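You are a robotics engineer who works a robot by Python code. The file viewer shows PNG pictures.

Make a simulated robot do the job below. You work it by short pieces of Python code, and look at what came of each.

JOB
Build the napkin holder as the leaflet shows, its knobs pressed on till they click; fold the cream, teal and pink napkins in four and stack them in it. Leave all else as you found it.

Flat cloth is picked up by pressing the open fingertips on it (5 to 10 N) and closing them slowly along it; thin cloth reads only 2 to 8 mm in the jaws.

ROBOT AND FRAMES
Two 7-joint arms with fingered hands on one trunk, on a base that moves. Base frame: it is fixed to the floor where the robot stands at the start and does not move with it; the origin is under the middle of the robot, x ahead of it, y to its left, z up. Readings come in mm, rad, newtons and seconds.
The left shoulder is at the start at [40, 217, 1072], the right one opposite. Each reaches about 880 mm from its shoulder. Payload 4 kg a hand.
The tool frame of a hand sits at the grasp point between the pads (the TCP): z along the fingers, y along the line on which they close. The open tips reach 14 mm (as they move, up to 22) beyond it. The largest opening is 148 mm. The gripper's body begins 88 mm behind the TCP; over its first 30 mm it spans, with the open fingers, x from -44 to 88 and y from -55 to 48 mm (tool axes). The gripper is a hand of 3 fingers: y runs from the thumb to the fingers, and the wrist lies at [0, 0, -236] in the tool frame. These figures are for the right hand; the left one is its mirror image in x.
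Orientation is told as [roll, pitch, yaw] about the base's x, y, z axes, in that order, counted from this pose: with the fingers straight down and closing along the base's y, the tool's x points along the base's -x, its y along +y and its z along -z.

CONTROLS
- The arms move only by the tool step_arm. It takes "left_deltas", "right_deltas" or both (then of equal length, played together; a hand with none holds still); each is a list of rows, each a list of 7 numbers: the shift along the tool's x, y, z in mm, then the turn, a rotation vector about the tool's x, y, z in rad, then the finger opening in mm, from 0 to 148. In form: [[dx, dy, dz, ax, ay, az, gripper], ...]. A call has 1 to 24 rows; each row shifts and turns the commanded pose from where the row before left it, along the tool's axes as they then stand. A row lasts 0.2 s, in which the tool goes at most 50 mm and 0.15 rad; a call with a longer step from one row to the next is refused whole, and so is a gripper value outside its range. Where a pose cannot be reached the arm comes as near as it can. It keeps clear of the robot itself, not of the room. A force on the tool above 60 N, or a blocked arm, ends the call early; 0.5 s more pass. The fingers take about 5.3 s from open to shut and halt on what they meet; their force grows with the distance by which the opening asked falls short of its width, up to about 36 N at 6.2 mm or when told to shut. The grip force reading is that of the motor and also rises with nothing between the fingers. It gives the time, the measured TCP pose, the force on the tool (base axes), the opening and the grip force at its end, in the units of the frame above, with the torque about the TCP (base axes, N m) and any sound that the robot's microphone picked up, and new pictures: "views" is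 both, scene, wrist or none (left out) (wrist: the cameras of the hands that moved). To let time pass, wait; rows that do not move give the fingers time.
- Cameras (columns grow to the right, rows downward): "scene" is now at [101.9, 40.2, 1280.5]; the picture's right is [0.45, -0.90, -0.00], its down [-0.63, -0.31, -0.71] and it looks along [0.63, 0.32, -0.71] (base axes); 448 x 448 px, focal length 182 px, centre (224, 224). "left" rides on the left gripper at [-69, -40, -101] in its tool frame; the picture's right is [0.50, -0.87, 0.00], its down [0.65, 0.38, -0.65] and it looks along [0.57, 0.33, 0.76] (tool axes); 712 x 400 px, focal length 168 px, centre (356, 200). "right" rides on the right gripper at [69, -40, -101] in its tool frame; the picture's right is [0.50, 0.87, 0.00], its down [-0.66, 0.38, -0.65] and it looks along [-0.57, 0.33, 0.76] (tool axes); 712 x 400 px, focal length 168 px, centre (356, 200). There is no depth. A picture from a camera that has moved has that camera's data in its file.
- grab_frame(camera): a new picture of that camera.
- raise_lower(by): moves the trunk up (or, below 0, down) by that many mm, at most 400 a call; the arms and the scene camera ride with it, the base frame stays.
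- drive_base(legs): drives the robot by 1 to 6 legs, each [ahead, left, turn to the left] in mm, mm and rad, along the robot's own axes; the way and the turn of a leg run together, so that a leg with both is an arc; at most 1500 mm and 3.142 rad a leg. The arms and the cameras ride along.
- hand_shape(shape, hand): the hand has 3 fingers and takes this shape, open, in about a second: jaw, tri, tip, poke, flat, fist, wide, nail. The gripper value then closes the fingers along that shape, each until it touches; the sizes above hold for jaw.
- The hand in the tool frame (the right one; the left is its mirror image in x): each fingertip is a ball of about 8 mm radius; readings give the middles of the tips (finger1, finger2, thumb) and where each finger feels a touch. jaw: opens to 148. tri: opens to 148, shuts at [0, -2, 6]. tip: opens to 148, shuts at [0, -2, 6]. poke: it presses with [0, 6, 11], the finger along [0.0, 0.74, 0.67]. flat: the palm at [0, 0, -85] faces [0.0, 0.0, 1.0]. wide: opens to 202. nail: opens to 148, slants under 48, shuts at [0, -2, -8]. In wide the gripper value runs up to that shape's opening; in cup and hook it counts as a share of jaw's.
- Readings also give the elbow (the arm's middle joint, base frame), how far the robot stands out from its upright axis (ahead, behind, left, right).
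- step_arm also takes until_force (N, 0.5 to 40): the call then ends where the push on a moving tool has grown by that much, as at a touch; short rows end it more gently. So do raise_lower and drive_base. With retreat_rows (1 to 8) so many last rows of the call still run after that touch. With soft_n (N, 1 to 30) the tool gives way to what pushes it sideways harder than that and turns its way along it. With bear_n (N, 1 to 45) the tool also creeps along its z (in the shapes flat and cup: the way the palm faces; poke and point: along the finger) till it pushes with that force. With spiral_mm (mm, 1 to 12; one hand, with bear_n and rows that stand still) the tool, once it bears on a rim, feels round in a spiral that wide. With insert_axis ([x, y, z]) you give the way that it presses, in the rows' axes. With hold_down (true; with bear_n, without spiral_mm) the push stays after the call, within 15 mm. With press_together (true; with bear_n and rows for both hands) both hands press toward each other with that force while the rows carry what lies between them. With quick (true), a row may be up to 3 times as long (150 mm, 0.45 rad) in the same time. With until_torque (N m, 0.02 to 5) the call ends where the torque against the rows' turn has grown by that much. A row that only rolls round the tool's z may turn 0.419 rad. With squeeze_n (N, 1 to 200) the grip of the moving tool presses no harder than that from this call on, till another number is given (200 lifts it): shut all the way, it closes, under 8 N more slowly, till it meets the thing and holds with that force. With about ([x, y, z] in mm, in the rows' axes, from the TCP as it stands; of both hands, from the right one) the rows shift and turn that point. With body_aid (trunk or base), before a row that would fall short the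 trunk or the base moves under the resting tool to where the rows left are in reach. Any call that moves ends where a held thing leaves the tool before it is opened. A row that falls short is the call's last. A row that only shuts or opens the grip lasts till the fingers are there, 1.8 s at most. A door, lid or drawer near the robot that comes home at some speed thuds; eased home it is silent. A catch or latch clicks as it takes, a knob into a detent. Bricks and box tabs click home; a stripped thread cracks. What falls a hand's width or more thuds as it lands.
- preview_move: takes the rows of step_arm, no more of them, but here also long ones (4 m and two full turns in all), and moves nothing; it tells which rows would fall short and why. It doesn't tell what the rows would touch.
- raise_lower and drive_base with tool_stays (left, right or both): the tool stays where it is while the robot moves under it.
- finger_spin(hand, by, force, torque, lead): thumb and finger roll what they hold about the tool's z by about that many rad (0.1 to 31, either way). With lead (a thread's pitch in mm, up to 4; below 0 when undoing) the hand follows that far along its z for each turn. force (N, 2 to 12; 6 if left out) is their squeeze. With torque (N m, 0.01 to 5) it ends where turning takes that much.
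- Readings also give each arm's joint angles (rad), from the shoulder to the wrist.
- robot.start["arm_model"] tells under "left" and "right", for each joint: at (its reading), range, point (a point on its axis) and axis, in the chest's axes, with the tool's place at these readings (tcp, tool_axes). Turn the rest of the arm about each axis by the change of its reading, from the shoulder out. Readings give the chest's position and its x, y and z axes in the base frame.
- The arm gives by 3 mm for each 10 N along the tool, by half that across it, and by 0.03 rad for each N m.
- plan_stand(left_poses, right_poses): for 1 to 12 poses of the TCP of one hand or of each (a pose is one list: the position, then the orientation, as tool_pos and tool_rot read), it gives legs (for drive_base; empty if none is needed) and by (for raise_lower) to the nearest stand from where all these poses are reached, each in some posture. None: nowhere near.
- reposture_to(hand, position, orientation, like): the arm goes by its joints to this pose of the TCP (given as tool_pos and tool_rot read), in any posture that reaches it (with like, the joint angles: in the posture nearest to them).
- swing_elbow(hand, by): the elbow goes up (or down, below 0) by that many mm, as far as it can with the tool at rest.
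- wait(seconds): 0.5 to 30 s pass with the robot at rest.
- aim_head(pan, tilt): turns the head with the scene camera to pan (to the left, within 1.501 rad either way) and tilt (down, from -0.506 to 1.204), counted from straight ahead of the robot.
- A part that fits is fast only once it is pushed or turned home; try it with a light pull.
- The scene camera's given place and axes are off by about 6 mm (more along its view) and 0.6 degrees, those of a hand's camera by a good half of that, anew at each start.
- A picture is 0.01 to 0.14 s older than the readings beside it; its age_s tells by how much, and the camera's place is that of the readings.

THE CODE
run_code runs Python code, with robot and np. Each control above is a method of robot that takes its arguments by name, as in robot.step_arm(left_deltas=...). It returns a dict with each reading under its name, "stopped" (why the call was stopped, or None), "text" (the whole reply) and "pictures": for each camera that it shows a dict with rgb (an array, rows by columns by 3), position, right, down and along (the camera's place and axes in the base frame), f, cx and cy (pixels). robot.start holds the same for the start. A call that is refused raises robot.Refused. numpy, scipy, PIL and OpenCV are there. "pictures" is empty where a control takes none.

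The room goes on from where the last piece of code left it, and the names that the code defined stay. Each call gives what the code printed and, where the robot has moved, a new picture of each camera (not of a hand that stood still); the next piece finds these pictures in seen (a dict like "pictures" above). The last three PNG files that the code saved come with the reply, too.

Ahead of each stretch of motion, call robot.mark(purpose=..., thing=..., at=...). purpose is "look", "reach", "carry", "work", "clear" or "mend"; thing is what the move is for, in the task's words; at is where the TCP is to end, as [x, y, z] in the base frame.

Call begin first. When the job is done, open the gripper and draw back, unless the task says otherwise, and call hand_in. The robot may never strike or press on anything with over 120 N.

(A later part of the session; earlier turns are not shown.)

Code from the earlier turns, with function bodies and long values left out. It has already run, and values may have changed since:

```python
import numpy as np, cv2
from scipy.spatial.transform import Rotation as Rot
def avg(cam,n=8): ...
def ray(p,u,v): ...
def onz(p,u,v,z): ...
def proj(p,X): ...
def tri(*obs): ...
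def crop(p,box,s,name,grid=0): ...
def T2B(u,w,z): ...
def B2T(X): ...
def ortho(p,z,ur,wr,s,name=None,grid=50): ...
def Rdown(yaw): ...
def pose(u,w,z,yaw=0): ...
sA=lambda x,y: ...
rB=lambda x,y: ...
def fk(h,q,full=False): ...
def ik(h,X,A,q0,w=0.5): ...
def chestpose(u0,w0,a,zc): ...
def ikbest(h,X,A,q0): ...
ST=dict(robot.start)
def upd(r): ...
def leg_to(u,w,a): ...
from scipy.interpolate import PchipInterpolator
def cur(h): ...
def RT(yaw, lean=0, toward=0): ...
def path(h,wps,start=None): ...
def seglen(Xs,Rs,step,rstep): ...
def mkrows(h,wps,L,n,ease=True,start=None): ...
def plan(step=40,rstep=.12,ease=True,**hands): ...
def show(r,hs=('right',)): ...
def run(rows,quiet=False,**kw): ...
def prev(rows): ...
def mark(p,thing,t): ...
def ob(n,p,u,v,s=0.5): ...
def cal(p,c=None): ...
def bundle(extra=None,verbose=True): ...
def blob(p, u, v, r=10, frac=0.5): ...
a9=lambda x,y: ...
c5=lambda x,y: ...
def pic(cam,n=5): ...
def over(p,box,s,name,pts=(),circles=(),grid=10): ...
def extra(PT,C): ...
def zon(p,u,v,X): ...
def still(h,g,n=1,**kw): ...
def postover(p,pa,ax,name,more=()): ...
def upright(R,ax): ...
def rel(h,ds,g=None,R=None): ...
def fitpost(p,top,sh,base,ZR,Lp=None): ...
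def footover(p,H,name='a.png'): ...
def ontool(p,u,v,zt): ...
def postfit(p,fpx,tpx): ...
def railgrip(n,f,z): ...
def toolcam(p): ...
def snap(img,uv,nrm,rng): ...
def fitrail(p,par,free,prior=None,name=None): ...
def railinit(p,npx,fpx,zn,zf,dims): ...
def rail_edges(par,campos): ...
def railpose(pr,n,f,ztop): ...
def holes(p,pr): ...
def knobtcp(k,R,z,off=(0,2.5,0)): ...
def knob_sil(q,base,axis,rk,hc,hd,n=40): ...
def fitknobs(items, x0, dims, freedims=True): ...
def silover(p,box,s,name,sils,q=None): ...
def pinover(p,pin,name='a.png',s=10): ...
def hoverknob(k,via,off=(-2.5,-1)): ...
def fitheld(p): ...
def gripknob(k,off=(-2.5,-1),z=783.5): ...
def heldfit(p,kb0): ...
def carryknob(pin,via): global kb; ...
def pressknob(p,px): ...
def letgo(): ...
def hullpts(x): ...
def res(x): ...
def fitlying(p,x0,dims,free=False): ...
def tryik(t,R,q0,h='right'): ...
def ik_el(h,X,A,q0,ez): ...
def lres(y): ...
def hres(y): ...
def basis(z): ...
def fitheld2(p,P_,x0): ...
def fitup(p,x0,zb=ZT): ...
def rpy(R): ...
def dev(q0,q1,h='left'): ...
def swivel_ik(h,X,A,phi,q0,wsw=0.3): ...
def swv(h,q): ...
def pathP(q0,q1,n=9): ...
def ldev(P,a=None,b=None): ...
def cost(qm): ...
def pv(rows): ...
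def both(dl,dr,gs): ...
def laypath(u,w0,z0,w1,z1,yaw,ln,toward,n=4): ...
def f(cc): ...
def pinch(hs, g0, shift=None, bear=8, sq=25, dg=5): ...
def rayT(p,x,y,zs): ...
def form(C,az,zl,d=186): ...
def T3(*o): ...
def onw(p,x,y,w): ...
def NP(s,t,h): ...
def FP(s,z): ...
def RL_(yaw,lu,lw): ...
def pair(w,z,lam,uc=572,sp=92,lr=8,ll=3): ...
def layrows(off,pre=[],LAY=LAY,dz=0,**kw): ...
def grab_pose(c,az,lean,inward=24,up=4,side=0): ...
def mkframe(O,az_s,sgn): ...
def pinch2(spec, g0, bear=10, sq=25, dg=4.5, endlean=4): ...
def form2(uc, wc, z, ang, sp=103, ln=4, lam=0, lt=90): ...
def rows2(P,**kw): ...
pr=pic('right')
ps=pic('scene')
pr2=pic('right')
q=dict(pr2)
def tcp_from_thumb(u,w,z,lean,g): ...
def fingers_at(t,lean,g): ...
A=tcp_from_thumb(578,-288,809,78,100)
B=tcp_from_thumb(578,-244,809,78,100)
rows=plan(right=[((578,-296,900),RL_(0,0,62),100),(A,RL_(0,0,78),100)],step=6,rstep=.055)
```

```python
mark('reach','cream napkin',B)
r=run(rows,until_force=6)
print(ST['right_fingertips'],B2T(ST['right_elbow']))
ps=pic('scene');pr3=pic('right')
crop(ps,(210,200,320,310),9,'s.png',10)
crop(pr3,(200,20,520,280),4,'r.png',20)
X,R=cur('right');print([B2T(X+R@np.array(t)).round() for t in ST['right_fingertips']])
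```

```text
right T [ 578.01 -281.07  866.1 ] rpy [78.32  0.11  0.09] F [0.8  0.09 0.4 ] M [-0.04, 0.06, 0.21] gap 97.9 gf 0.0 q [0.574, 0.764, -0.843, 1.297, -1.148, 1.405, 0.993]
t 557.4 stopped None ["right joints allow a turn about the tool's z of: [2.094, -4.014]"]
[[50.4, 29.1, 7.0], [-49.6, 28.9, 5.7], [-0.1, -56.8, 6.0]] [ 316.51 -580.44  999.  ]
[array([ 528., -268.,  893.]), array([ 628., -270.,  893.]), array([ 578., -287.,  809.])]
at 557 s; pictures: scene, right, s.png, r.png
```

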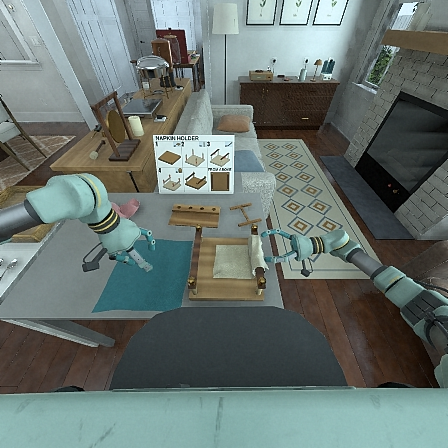

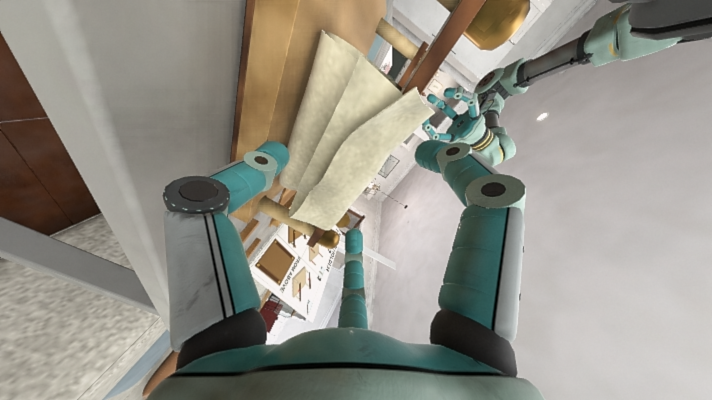

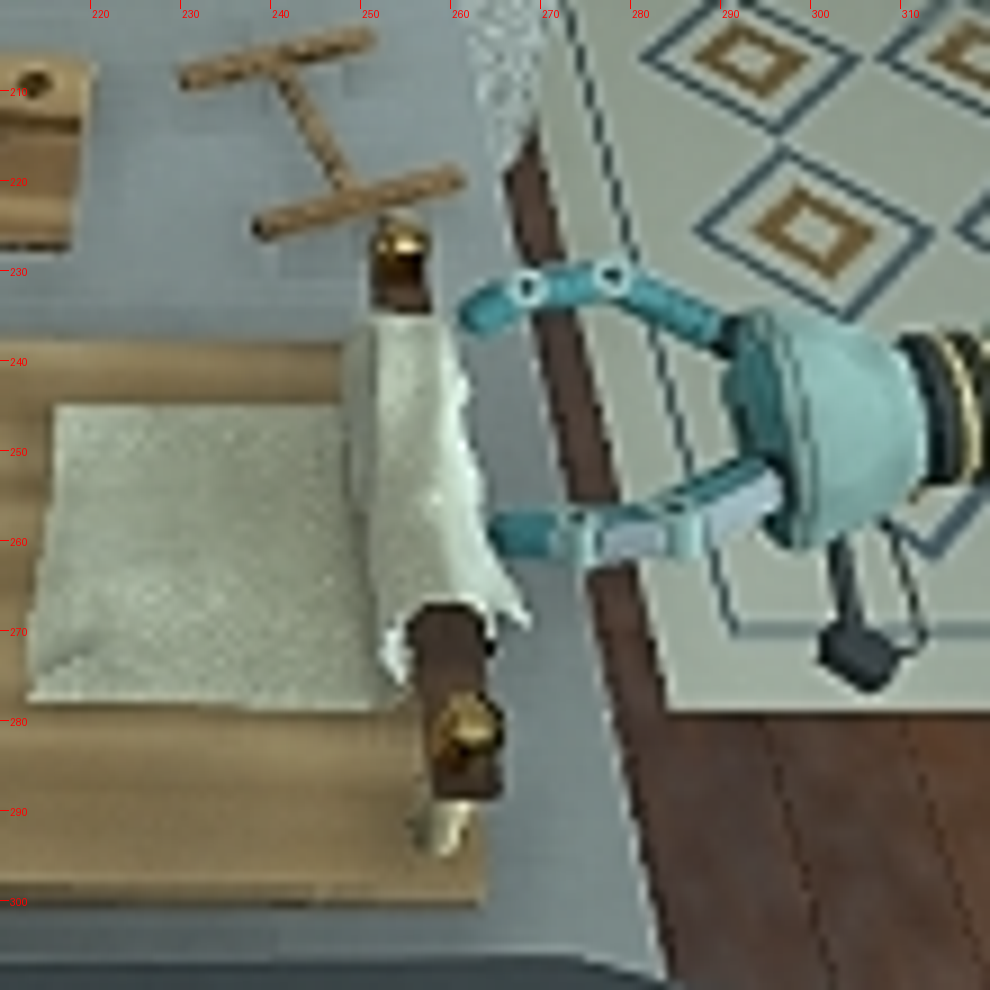

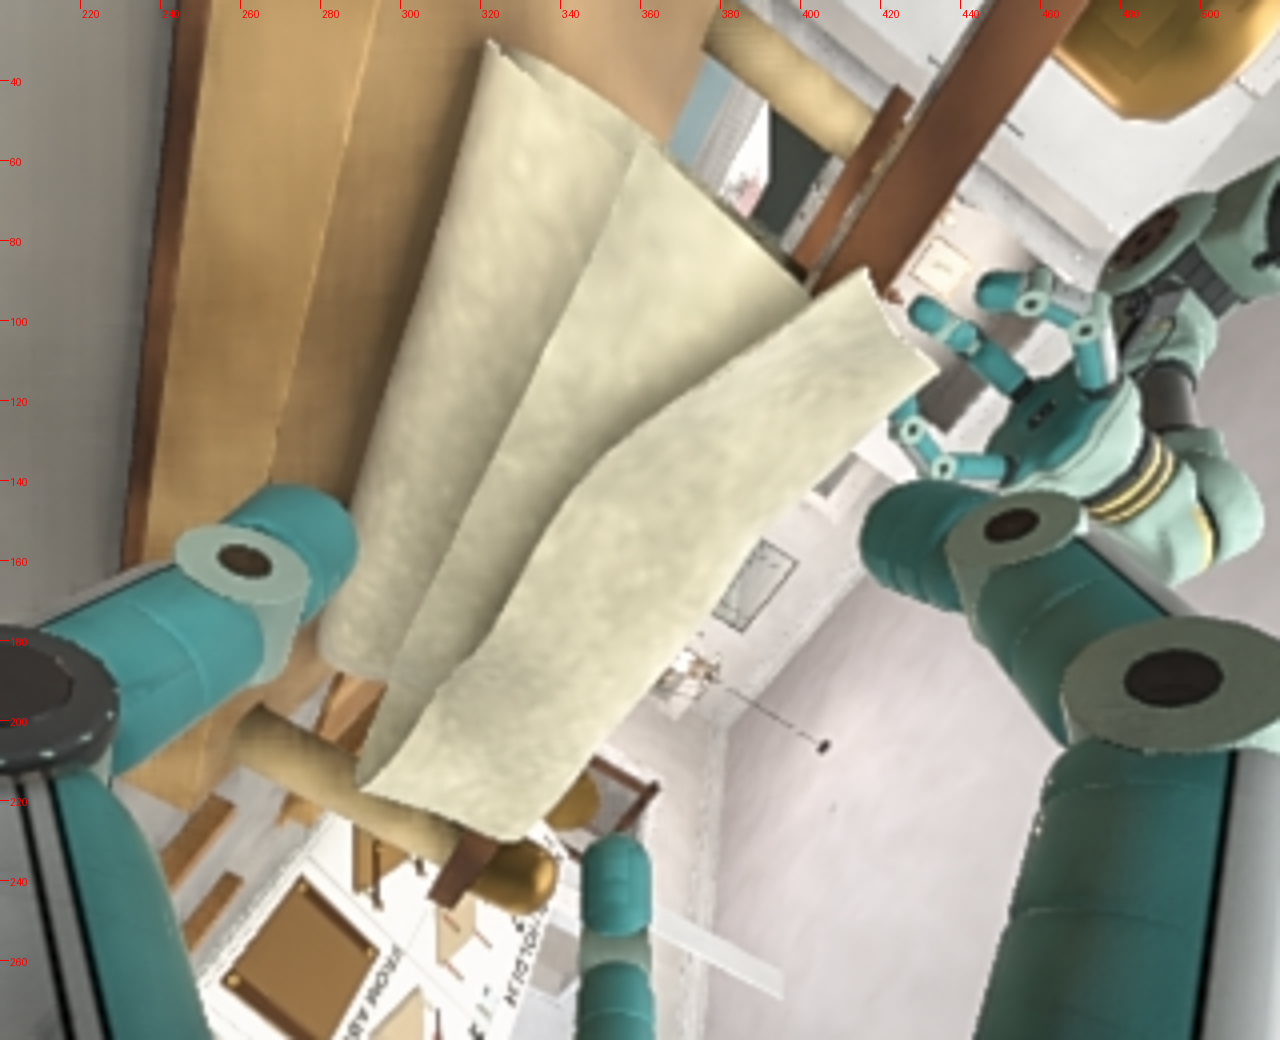

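```python
print('under corner',T3((pr2,344.5,44),(pr3,359,55)))
print('top corner',T3((pr2,363.5,51),(pr3,416,86.5)))
print('far',T3((pr,335,141.5),(pr3,289.5,217)))
print('loop',rayT(pr3,322,30,[792,796,800,805]),rayT(pr3,296,125,[792,796,800]))
for name,(x,y) in dict(u1=(335,110),u2=(315,152),u3=(296,190),t1=(349,137),t2=(333,160),t3=(323,178),t4=(309,193)).items():
    print(name,[np.round(onw(pr3,x,y,w)) for w in (-250,-256,-262,-268)])
```

```text
under corner (array([ 508., -264.,  826.]), [0.3, 0.3])
top corner (array([ 504., -279.,  861.]), [0.1, 0.1])
far (array([ 641., -275.,  830.]), [1.6, 1.6])
loop [array([ 509., -236.,  792.]), array([ 509., -246.,  796.]), array([ 509., -257.,  800.]), array([ 509., -270.,  805.])] [array([ 580., -228.,  792.]), array([ 575., -239.,  796.]), array([ 570., -250.,  800.])]
u1 [array([ 544., -250.,  823.]), array([ 542., -256.,  824.]), array([ 540., -262.,  826.]), array([ 539., -268.,  827.])]
u2 [array([ 582., -250.,  822.]), array([ 579., -256.,  823.]), array([ 576., -262.,  825.]), array([ 573., -268.,  826.])]
u3 [array([ 632., -250.,  820.]), array([ 627., -256.,  821.]), array([ 621., -262.,  823.]), array([ 616., -268.,  824.])]
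t1 [array([ 555., -250.,  842.]), array([ 553., -256.,  842.]), array([ 551., -262.,  842.]), array([ 549., -268.,  843.])]
t2 [array([ 580., -250.,  839.]), array([ 577., -256.,  839.]), array([ 574., -262.,  840.]), array([ 570., -268.,  840.])]
t3 [array([ 602., -250.,  838.]), array([ 598., -256.,  839.]), array([ 594., -262.,  839.]), array([ 589., -268.,  840.])]
t4 [array([ 627., -250.,  833.]), array([ 622., -256.,  834.]), array([ 616., -262.,  834.]), array([ 611., -268.,  835.])]
at 557 s; pictures: none, as the robot has not moved
```

```python
def rows_from_poses(h,poses):
    X,R=cur(h);rows=[]
    for t,Rn,g in poses:
        Xn=T2B(*t);rows.append([float(x) for x in np.r_[R.T@(Xn-X),Rot.from_matrix(R.T@Rn).as_rotvec(),g]]);X,R=Xn,Rn
    return {h+'_deltas':rows}
key=np.array([[0,-287,809,100],[2,-266,809,100],[4,-250,810,98],[6,-251,818,87],[10,-262,832,65],[15,-267,850,38],[20,-265,865,11],[22,-265,868,0],[23,-265,868,0]],float)
Pk=PchipInterpolator(key[:,0],key[:,1:])(np.arange(1,24))
poses=[(tcp_from_thumb(578,w,z,78,g),RL_(0,0,78),float(max(g,0))) for w,z,g in Pk]
rows=rows_from_poses('right',poses)
mark('reach','cream napkin',poses[-1][0])
r=run(rows,squeeze_n=25)
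print(ST['right_fingertips'])
ps=pic('scene');pr4=pic('right')
crop(ps,(210,200,320,310),9,'s.png',10)
crop(pr4,(200,20,520,280),4,'r.png',20)
```

```text
right T [ 578.42 -269.81  877.9 ] rpy [78.21  0.11  0.09] F [ 0.57  0.3  -0.1 ] M [0.02, 0.09, 0.16] gap 14.1 gf 24.7 q [0.581, 0.768, -0.845, 1.354, -1.145, 1.358, 1.058]
t 562.7 stopped None ["right joints allow a turn about the tool's z of: [2.793, -4.014]"]
[[5.0, 3.4, 1.9], [-5.3, 4.4, 1.5], [-0.7, -10.9, 2.8]]
at 563 s; pictures: scene, right, s.png, r.png
```

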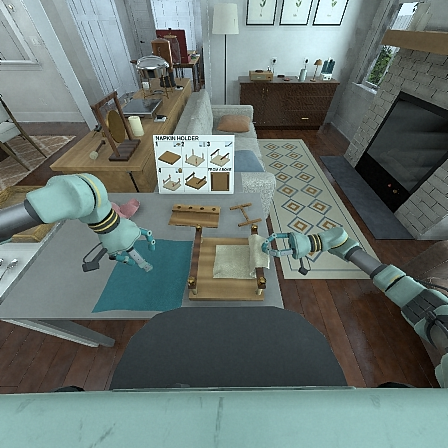

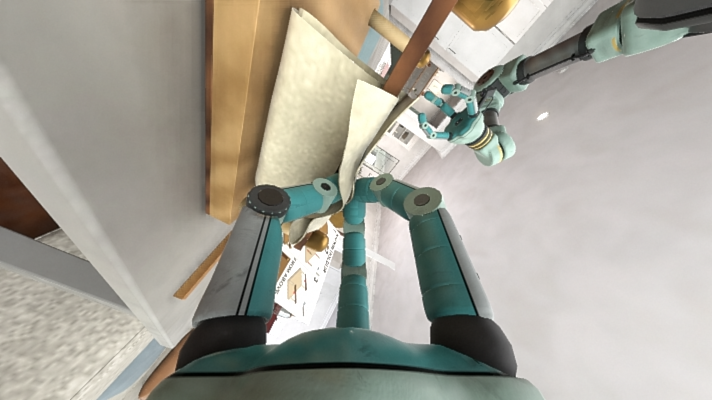

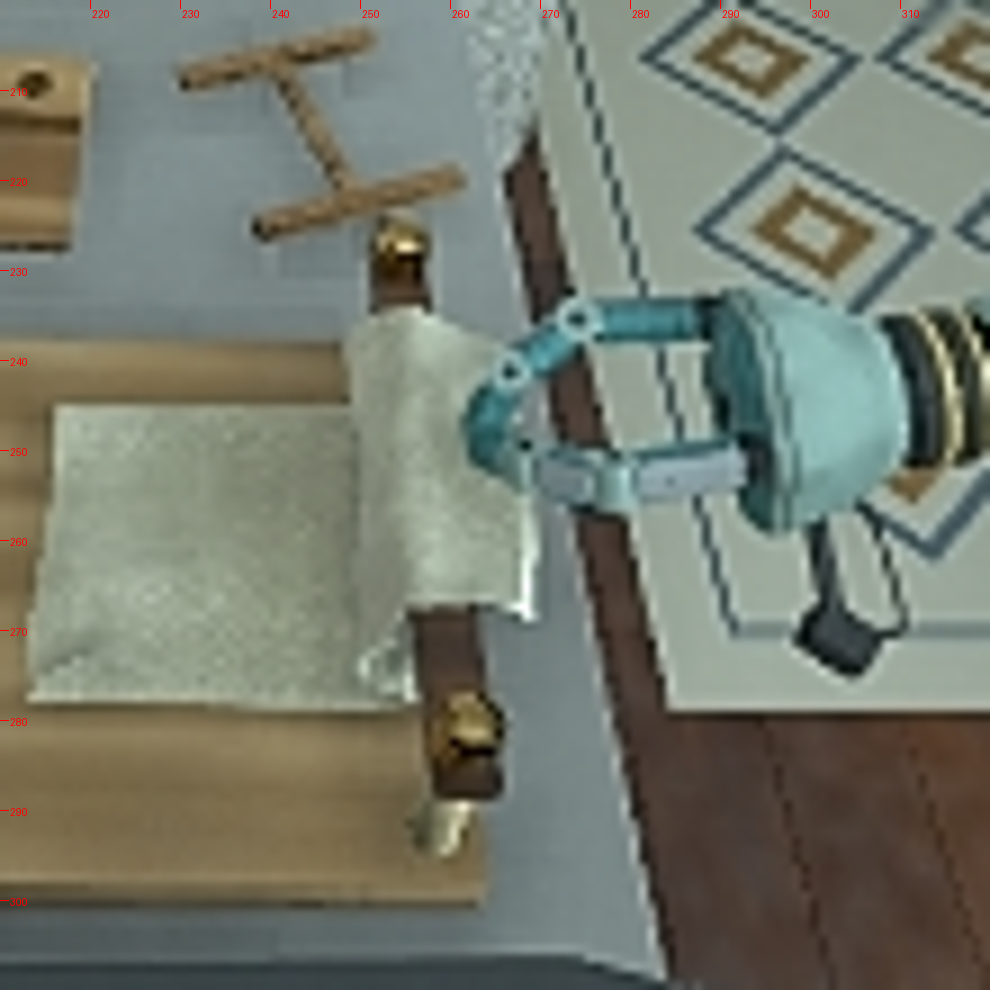

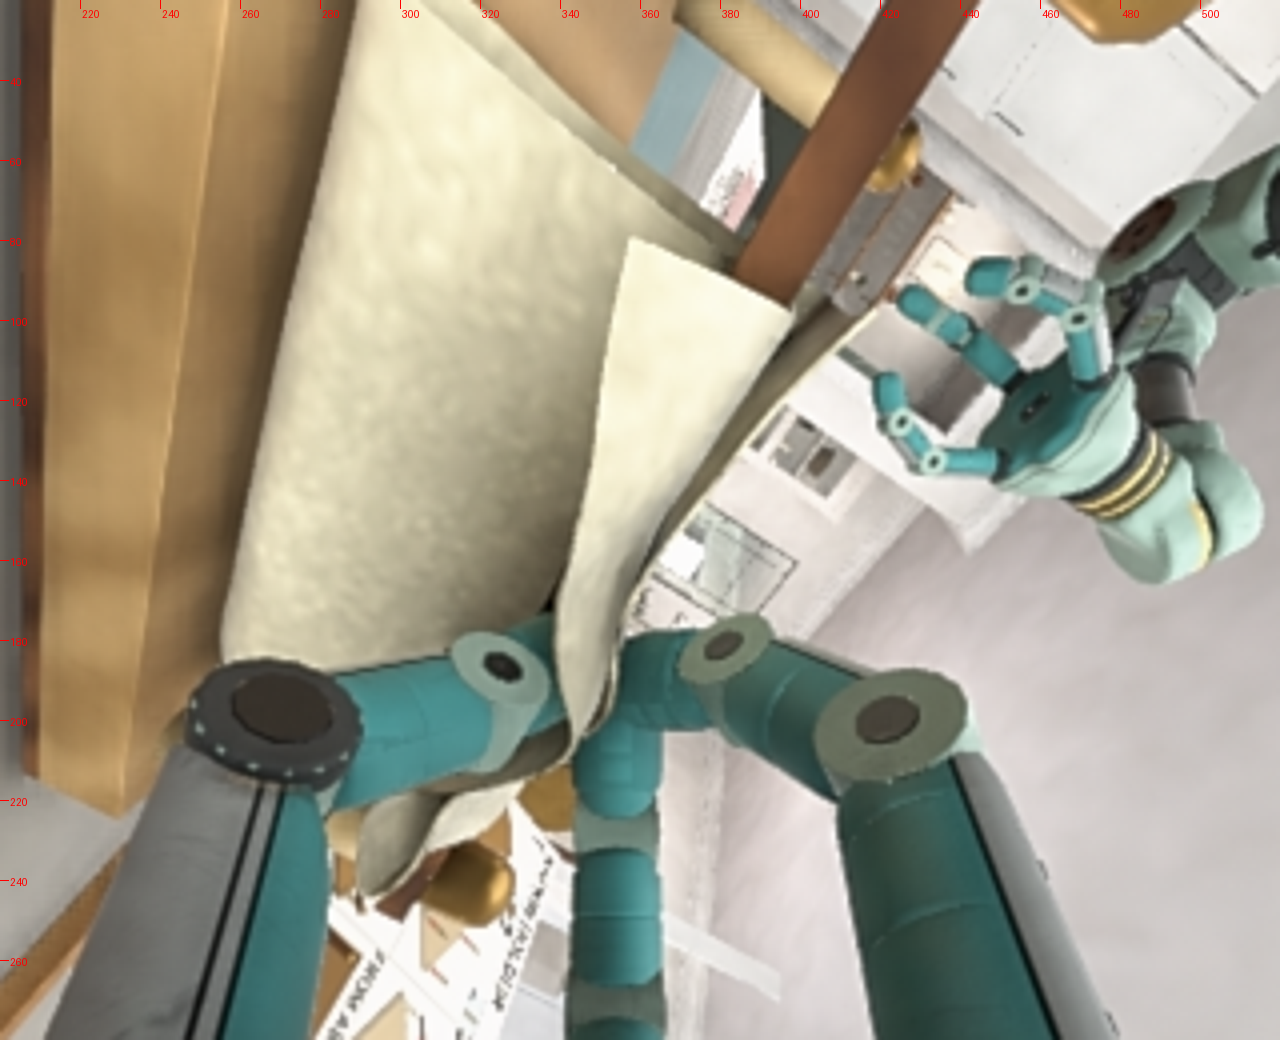

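```python
mark('work','cream napkin',(582,-113,812))
rows=plan(right=[((578,-260,908),RL_(0,0,66),0),((579,-222,920),RL_(0,0,48),0),((580,-176,888),RL_(0,0,22),0),((581,-146,848),RL_(0,0,2),0),((582,-128,826),RL_(0,0,-8),0)],step=14,rstep=.09)
print(len(rows['right_deltas']))
r=run(rows,squeeze_n=25)
ps=pic('scene');pr4=pic('right');pl=pic('left')
ortho(cal(ps),796,(420,720),(-290,20),3,'s.png')
crop(pr4,(160,20,560,320),3,'r.png',20)
```

```text
17
right T [ 582.49 -127.2   824.6 ] rpy [-8.19 -0.29  0.09] F [-0.08 -0.95  0.9 ] M [0.21, 0.04, 0.01] gap 14.1 gf 24.8 q [1.337, 0.113, -1.761, 1.466, -2.372, 1.777, 2.426]
t 566.7 stopped None ["right joints allow a turn about the tool's z of: [0.873, -5.585]"]
at 567 s; pictures: scene, right, s.png, r.png
```

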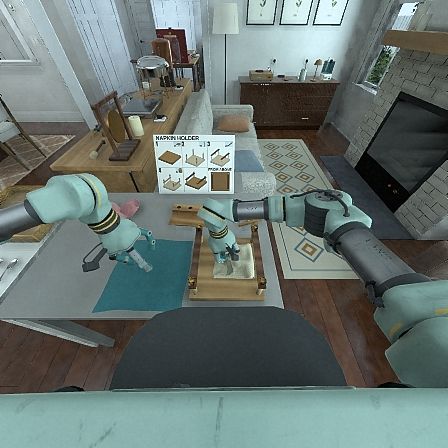

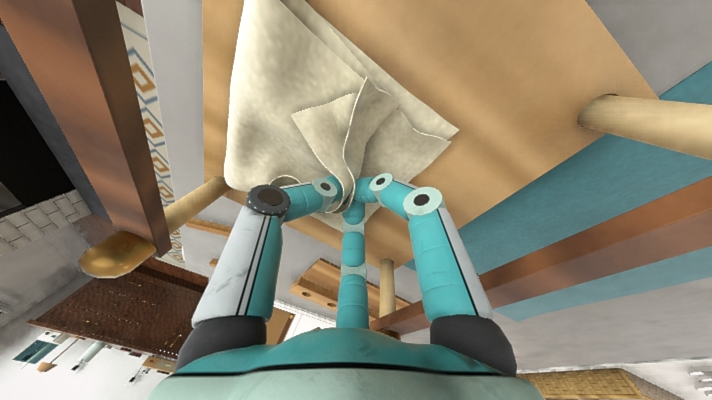

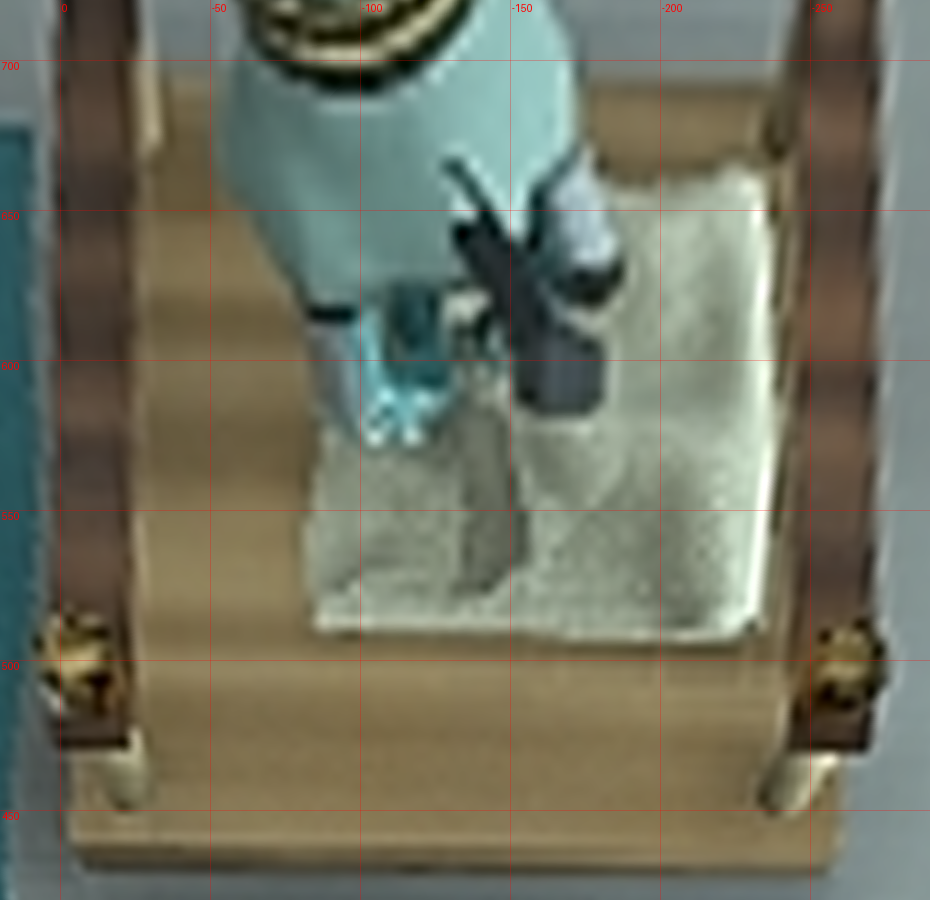

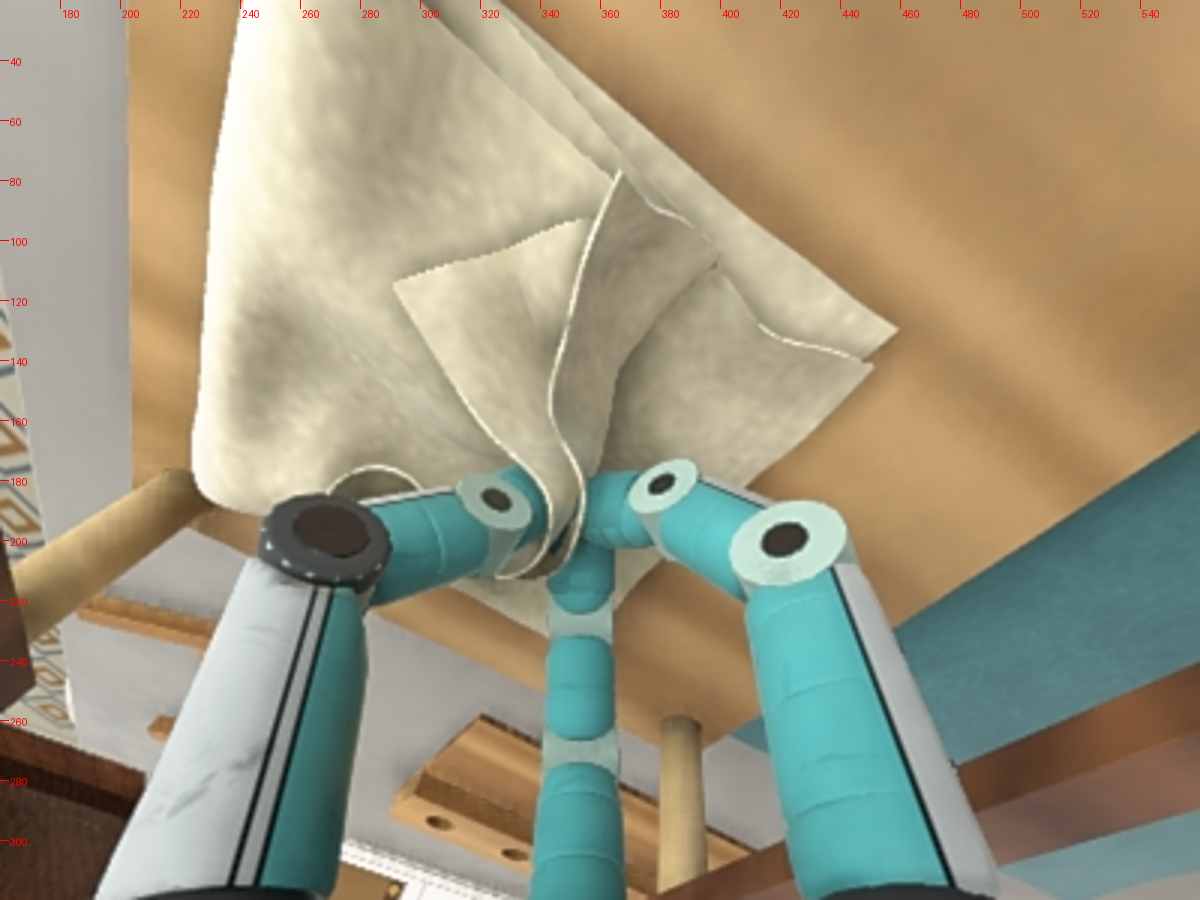

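```python
mark('work','cream napkin',(582,-112,815))
r=run(plan(right=[((582,-112,815),RL_(0,0,-15),0)],step=7,rstep=.05),quiet=True,until_force=5)
r=still('right',26,quiet=True)
pa=pic('right',2)
r=run(plan(right=[((582,-95,819),RL_(0,0,-4),26),((582,-74,823),RL_(0,0,12),26)],step=7,rstep=.08),quiet=True,until_force=5);print(r['stopped'])
pb=pic('right',2)
mark('clear','cream napkin',(582,-95,930))
r=run(plan(right=[((582,-76,860),RL_(0,0,12),26),((580,-80,930),RL_(0,0,8),40)],step=25))
ps=pic('scene');pr4=pic('right')
ortho(cal(ps),796,(420,720),(-290,20),3,'s.png')
crop(pa,(160,20,560,320),3,'a.png',20)
ortho(cal(pr4),798,(420,720),(-290,20),3,'r.png')
```

```text
None
right T [579.98 -80.13 930.2 ] rpy [ 8.08 -0.29 -0.02] F [-0.2  -0.46 -0.8 ] M [0.1, 0.0, -0.02] gap 39.0 gf 0.1 q [1.407, 0.199, -1.524, 1.641, -2.26, 1.749, 2.466]
t 573.3 stopped None ["right joints allow a turn about the tool's z of: [0.873, -5.585]"]
at 573 s; pictures: scene, right, s.png, a.png, r.png
```

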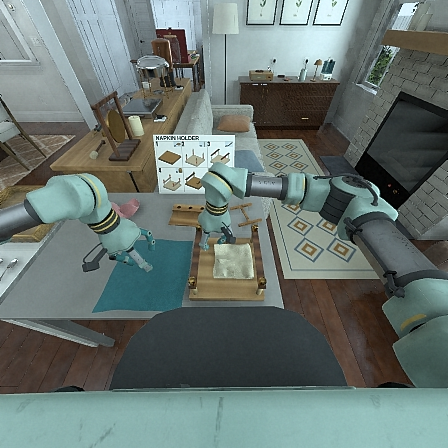

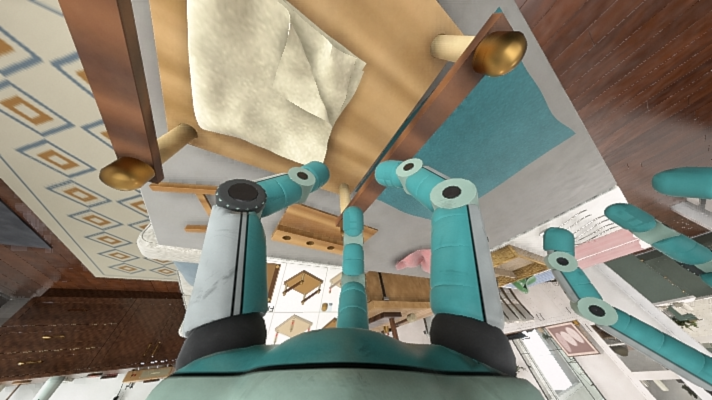

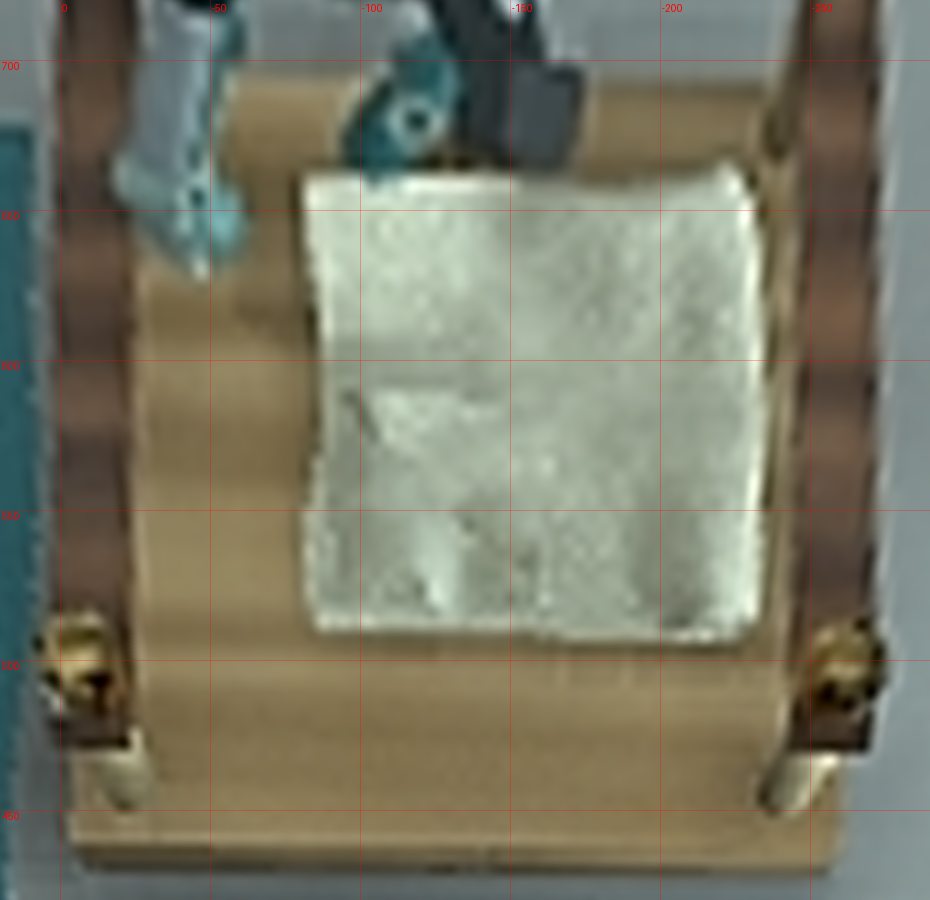

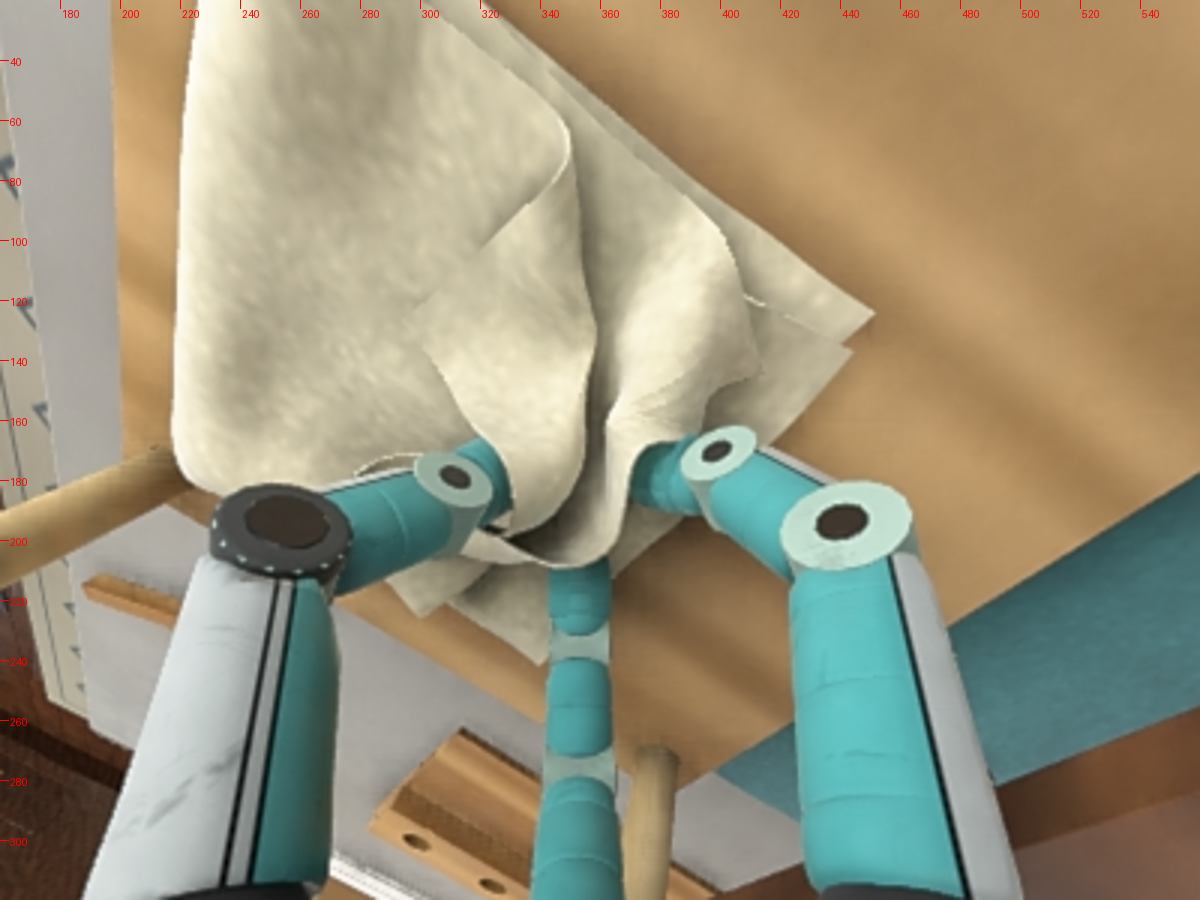

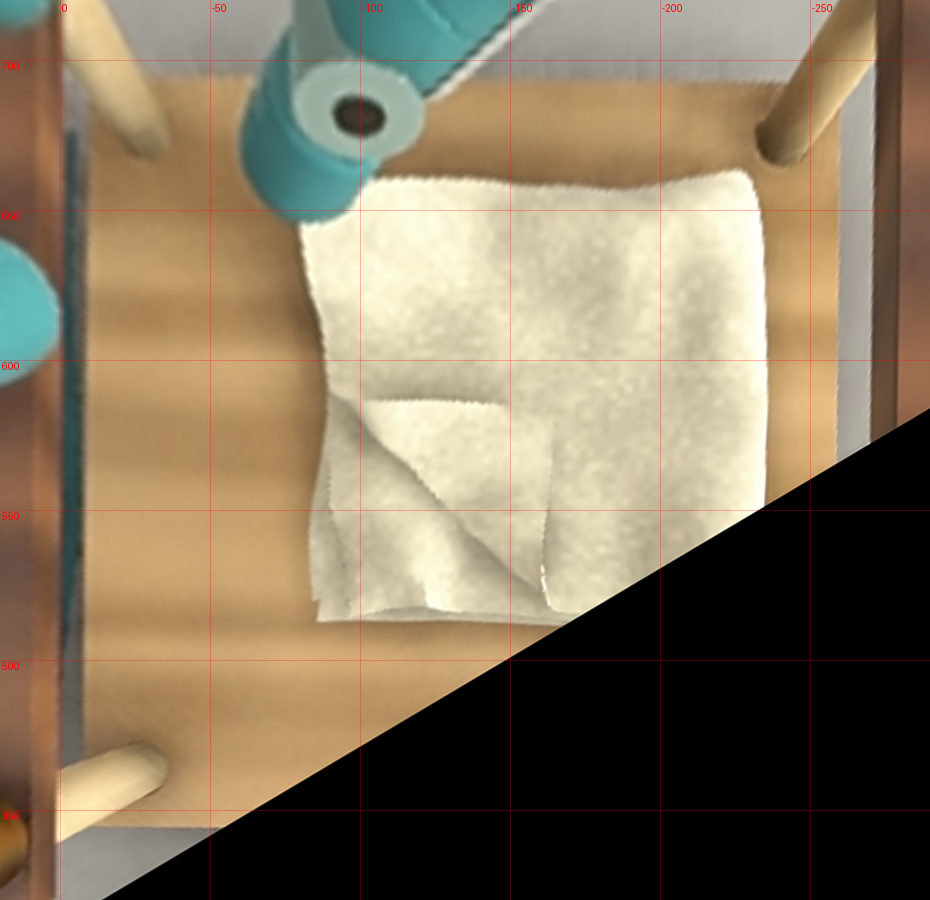

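```python
mark('mend','cream napkin',(602,-181,819))
rows=plan(right=[((596,-150,905),RL_(35,0,0),0),((602,-178,860),RL_(55,0,-6),0),((602,-181,820),RL_(58,0,-6),0)],step=22)
print(len(rows['right_deltas']))
r=run(rows)
ps=pic('scene');pr5=pic('right')
crop(pr5,(160,20,560,320),3,'a.png',20)
print(ST['right_fingertips'])
```

```text
11
right T [ 602.26 -180.97  819.9 ] rpy [-3.09  5.21 58.3 ] F [-0.35 -1.05  0.6 ] M [0.21, 0.02, 0.01] gap 0.0 gf 3.2 q [1.41, 0.237, -1.874, 1.503, -2.21, 1.58, 1.41]
t 575.9 stopped None ["right joints allow a turn about the tool's z of: [1.92, -4.538]"]
[[7.8, 2.8, 6.8], [-5.9, 3.0, 6.7], [-0.1, -8.1, 5.8]]
at 576 s; pictures: scene, right, a.png
```

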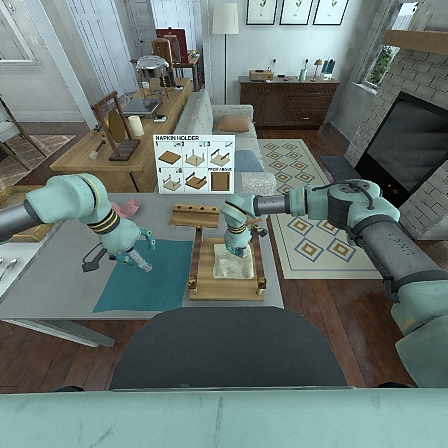

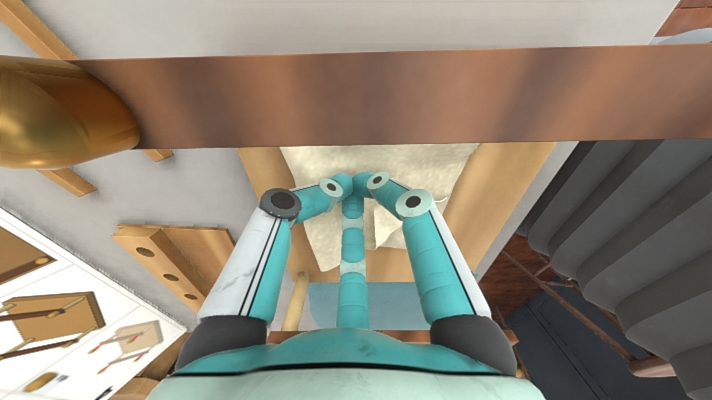

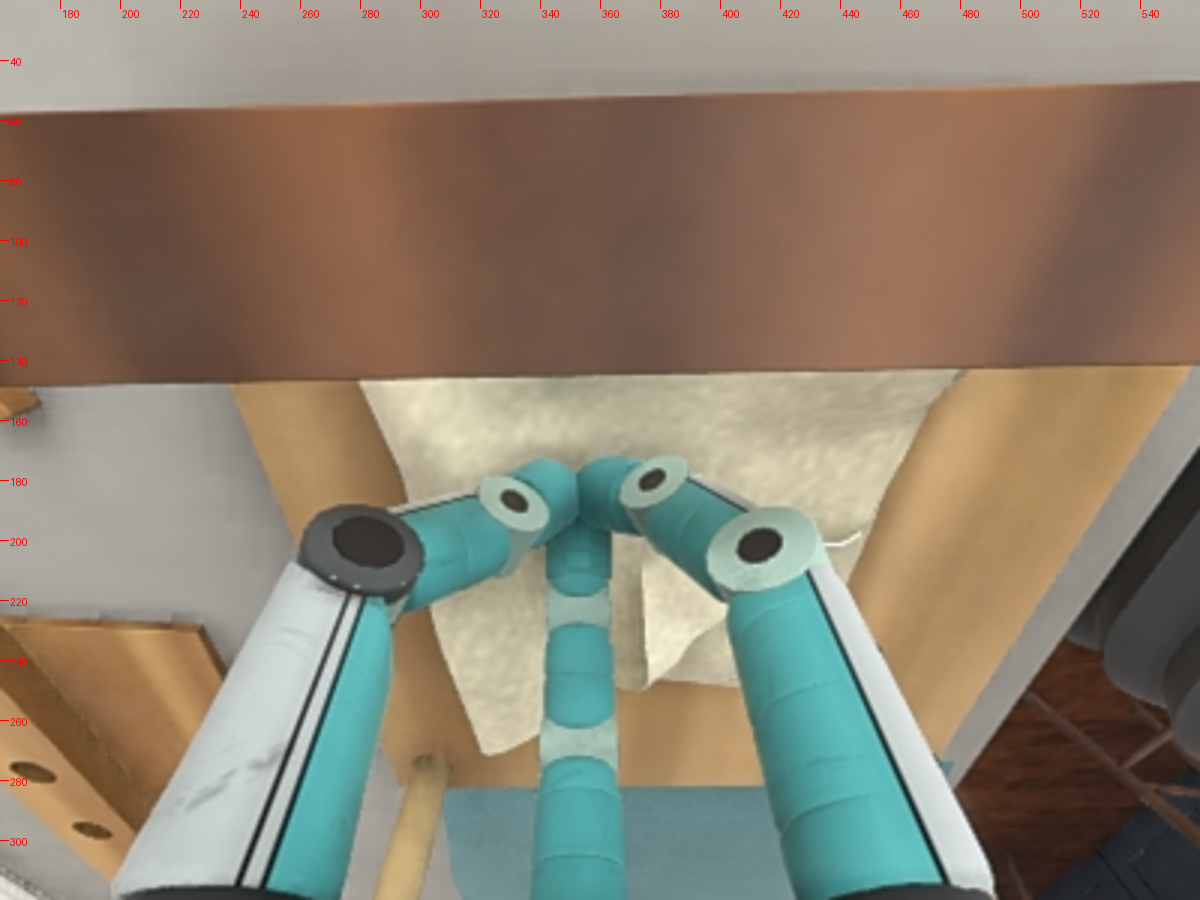

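```python
mark('mend','cream napkin',(512,-86,820))
rows=plan(right=[((592,-172,814),RL_(60,0,-5),0),((560,-138,815),RL_(70,0,-2),0),((530,-105,816),RL_(80,0,0),0),((510,-84,822),RL_(85,0,0),0)],step=9)
print(len(rows['right_deltas']))
r=run(rows,until_force=5)
ps=pic('scene');pr5=pic('right')
crop(pr5,(160,20,560,320),3,'a.png',20)
ortho(cal(pr5),800,(420,720),(-290,20),3,'r.png')
ortho(cal(ps),800,(420,720),(-290,20),3,'s.png');
```

```text
16
right T [510.82 -83.32 822.4 ] rpy [-0.11 -0.29 84.49] F [ 0.23 -0.97 -0.1 ] M [0.16, 0.09, -0.01] gap 1.3 gf 2.4 q [1.388, 0.103, -1.878, 1.719, -2.258, 1.517, 1.337]
t 581.8 stopped None ["right joints allow a turn about the tool's z of: [2.094, -4.538]"]
at 582 s; pictures: scene, right, a.png, r.png, s.png
```

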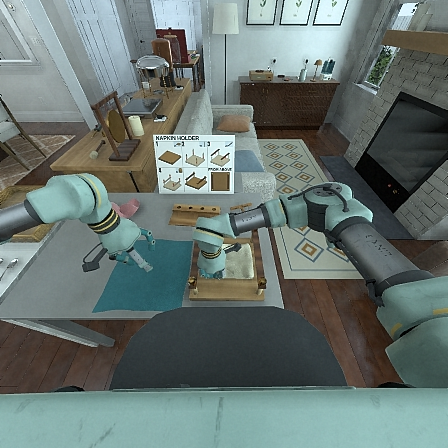

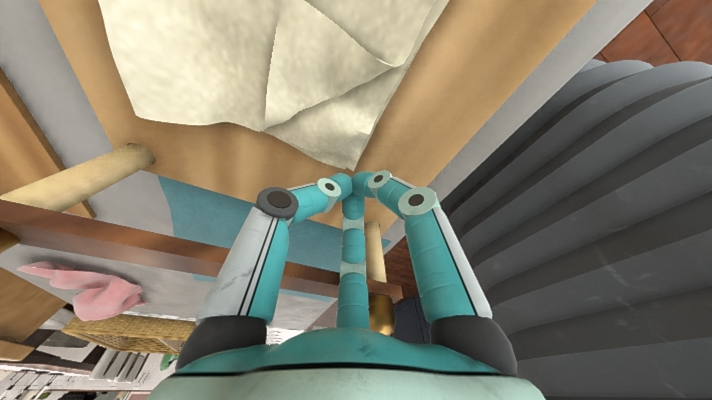

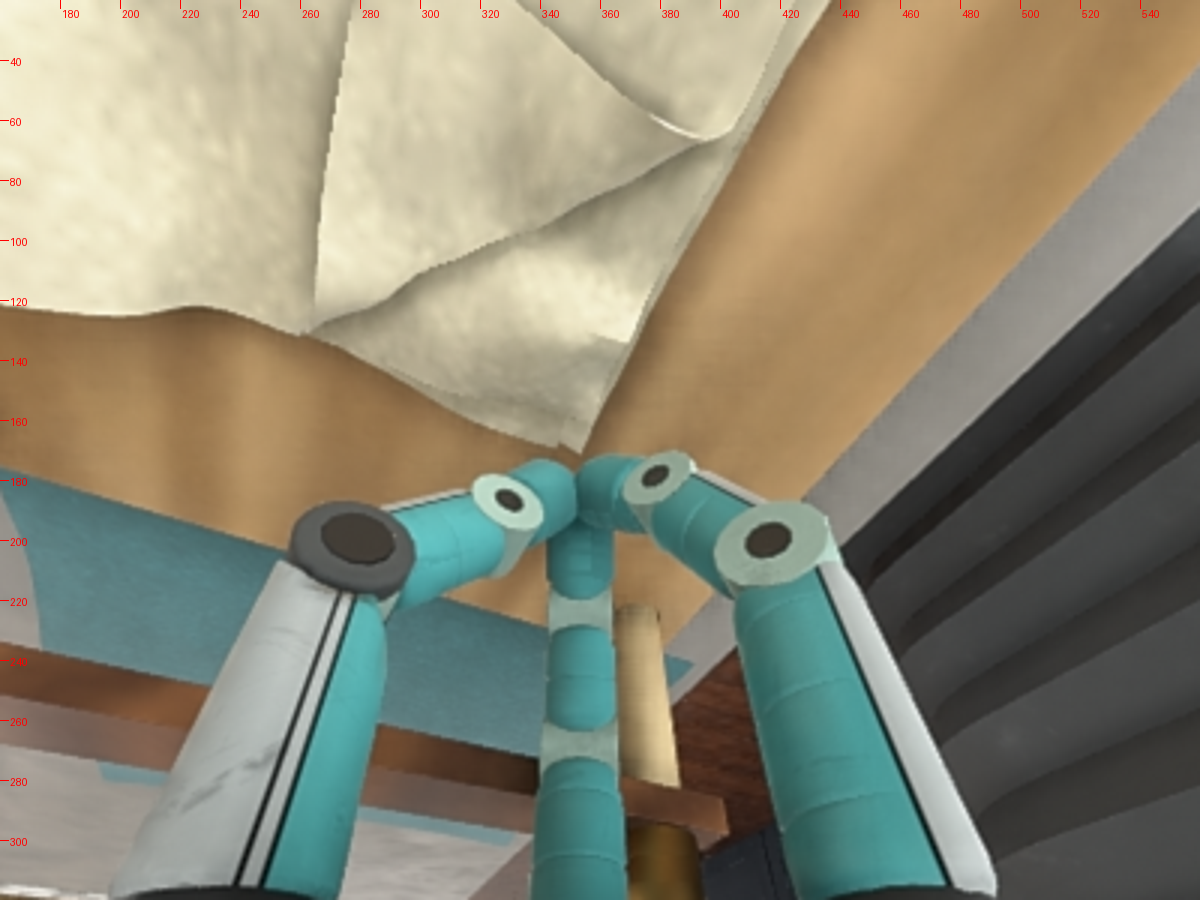

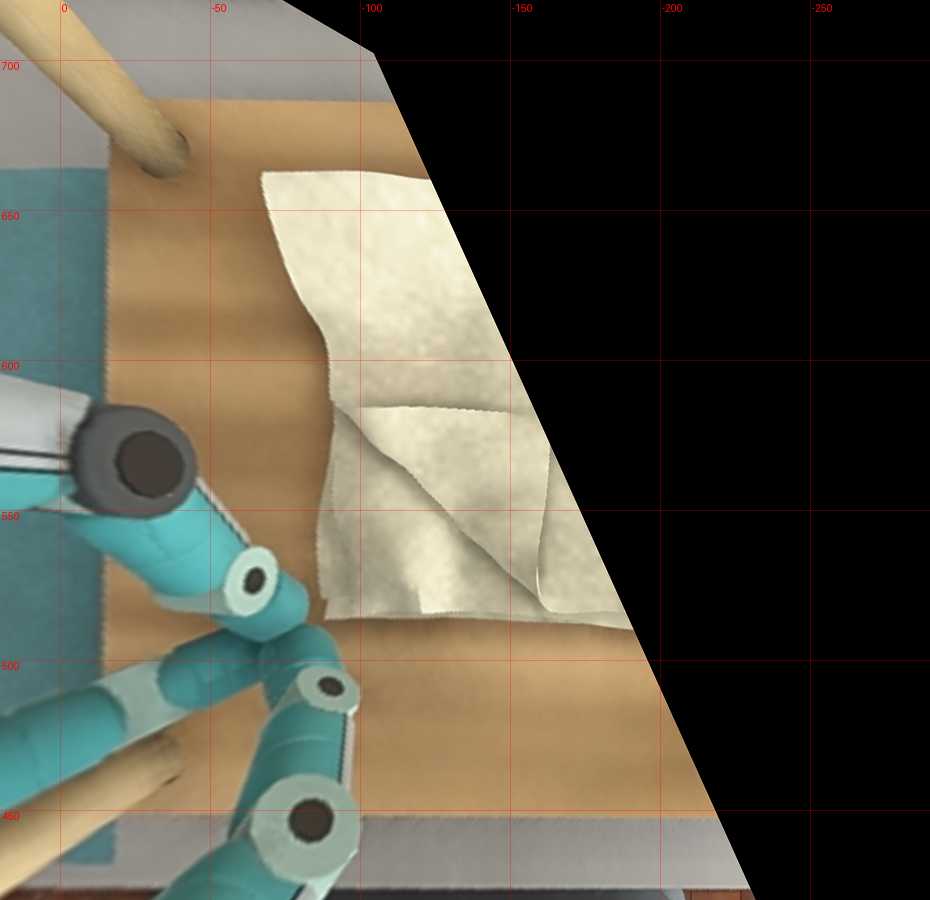

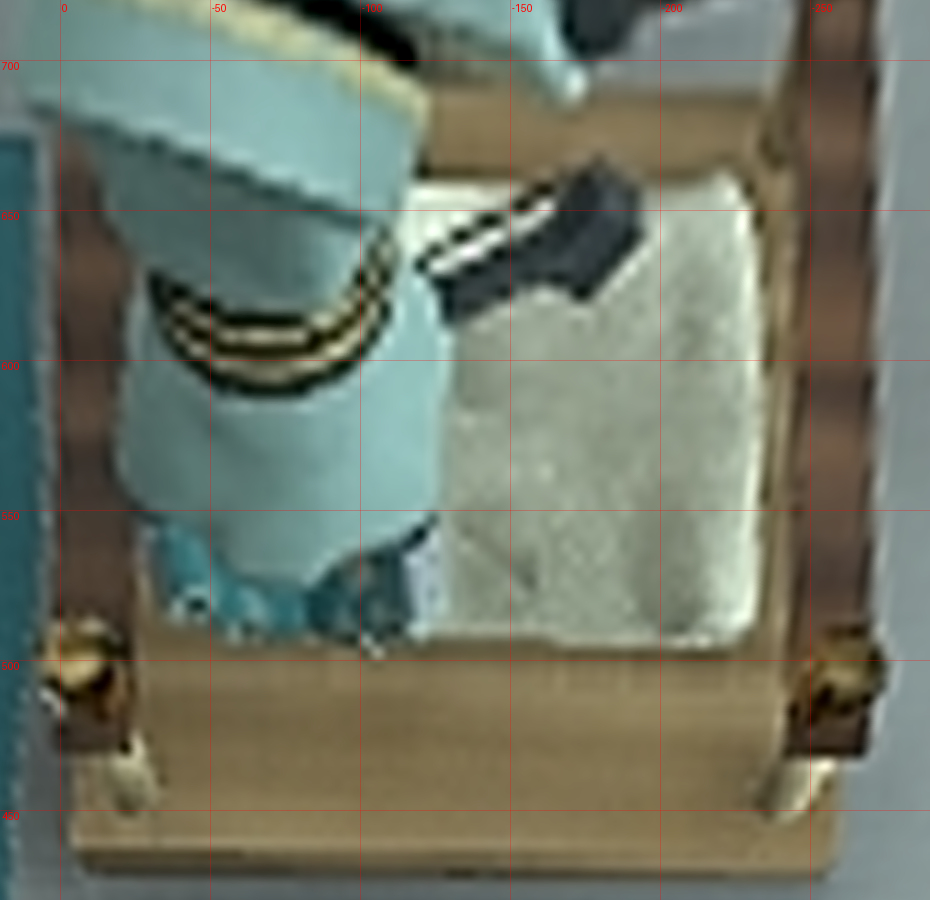

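```python
crop(pr4,(260,0,380,140),9,'a.png',10)
crop(pr5,(240,0,440,180),6,'b.png',10)
print(B2T(cal(pr4)['position']),B2T(cal(pr5)['position']))
```

```text
[ 510.51 -131.2  1022.17] [ 541.57 -156.66  920.51]
at 582 s; pictures: a.png, b.png
```

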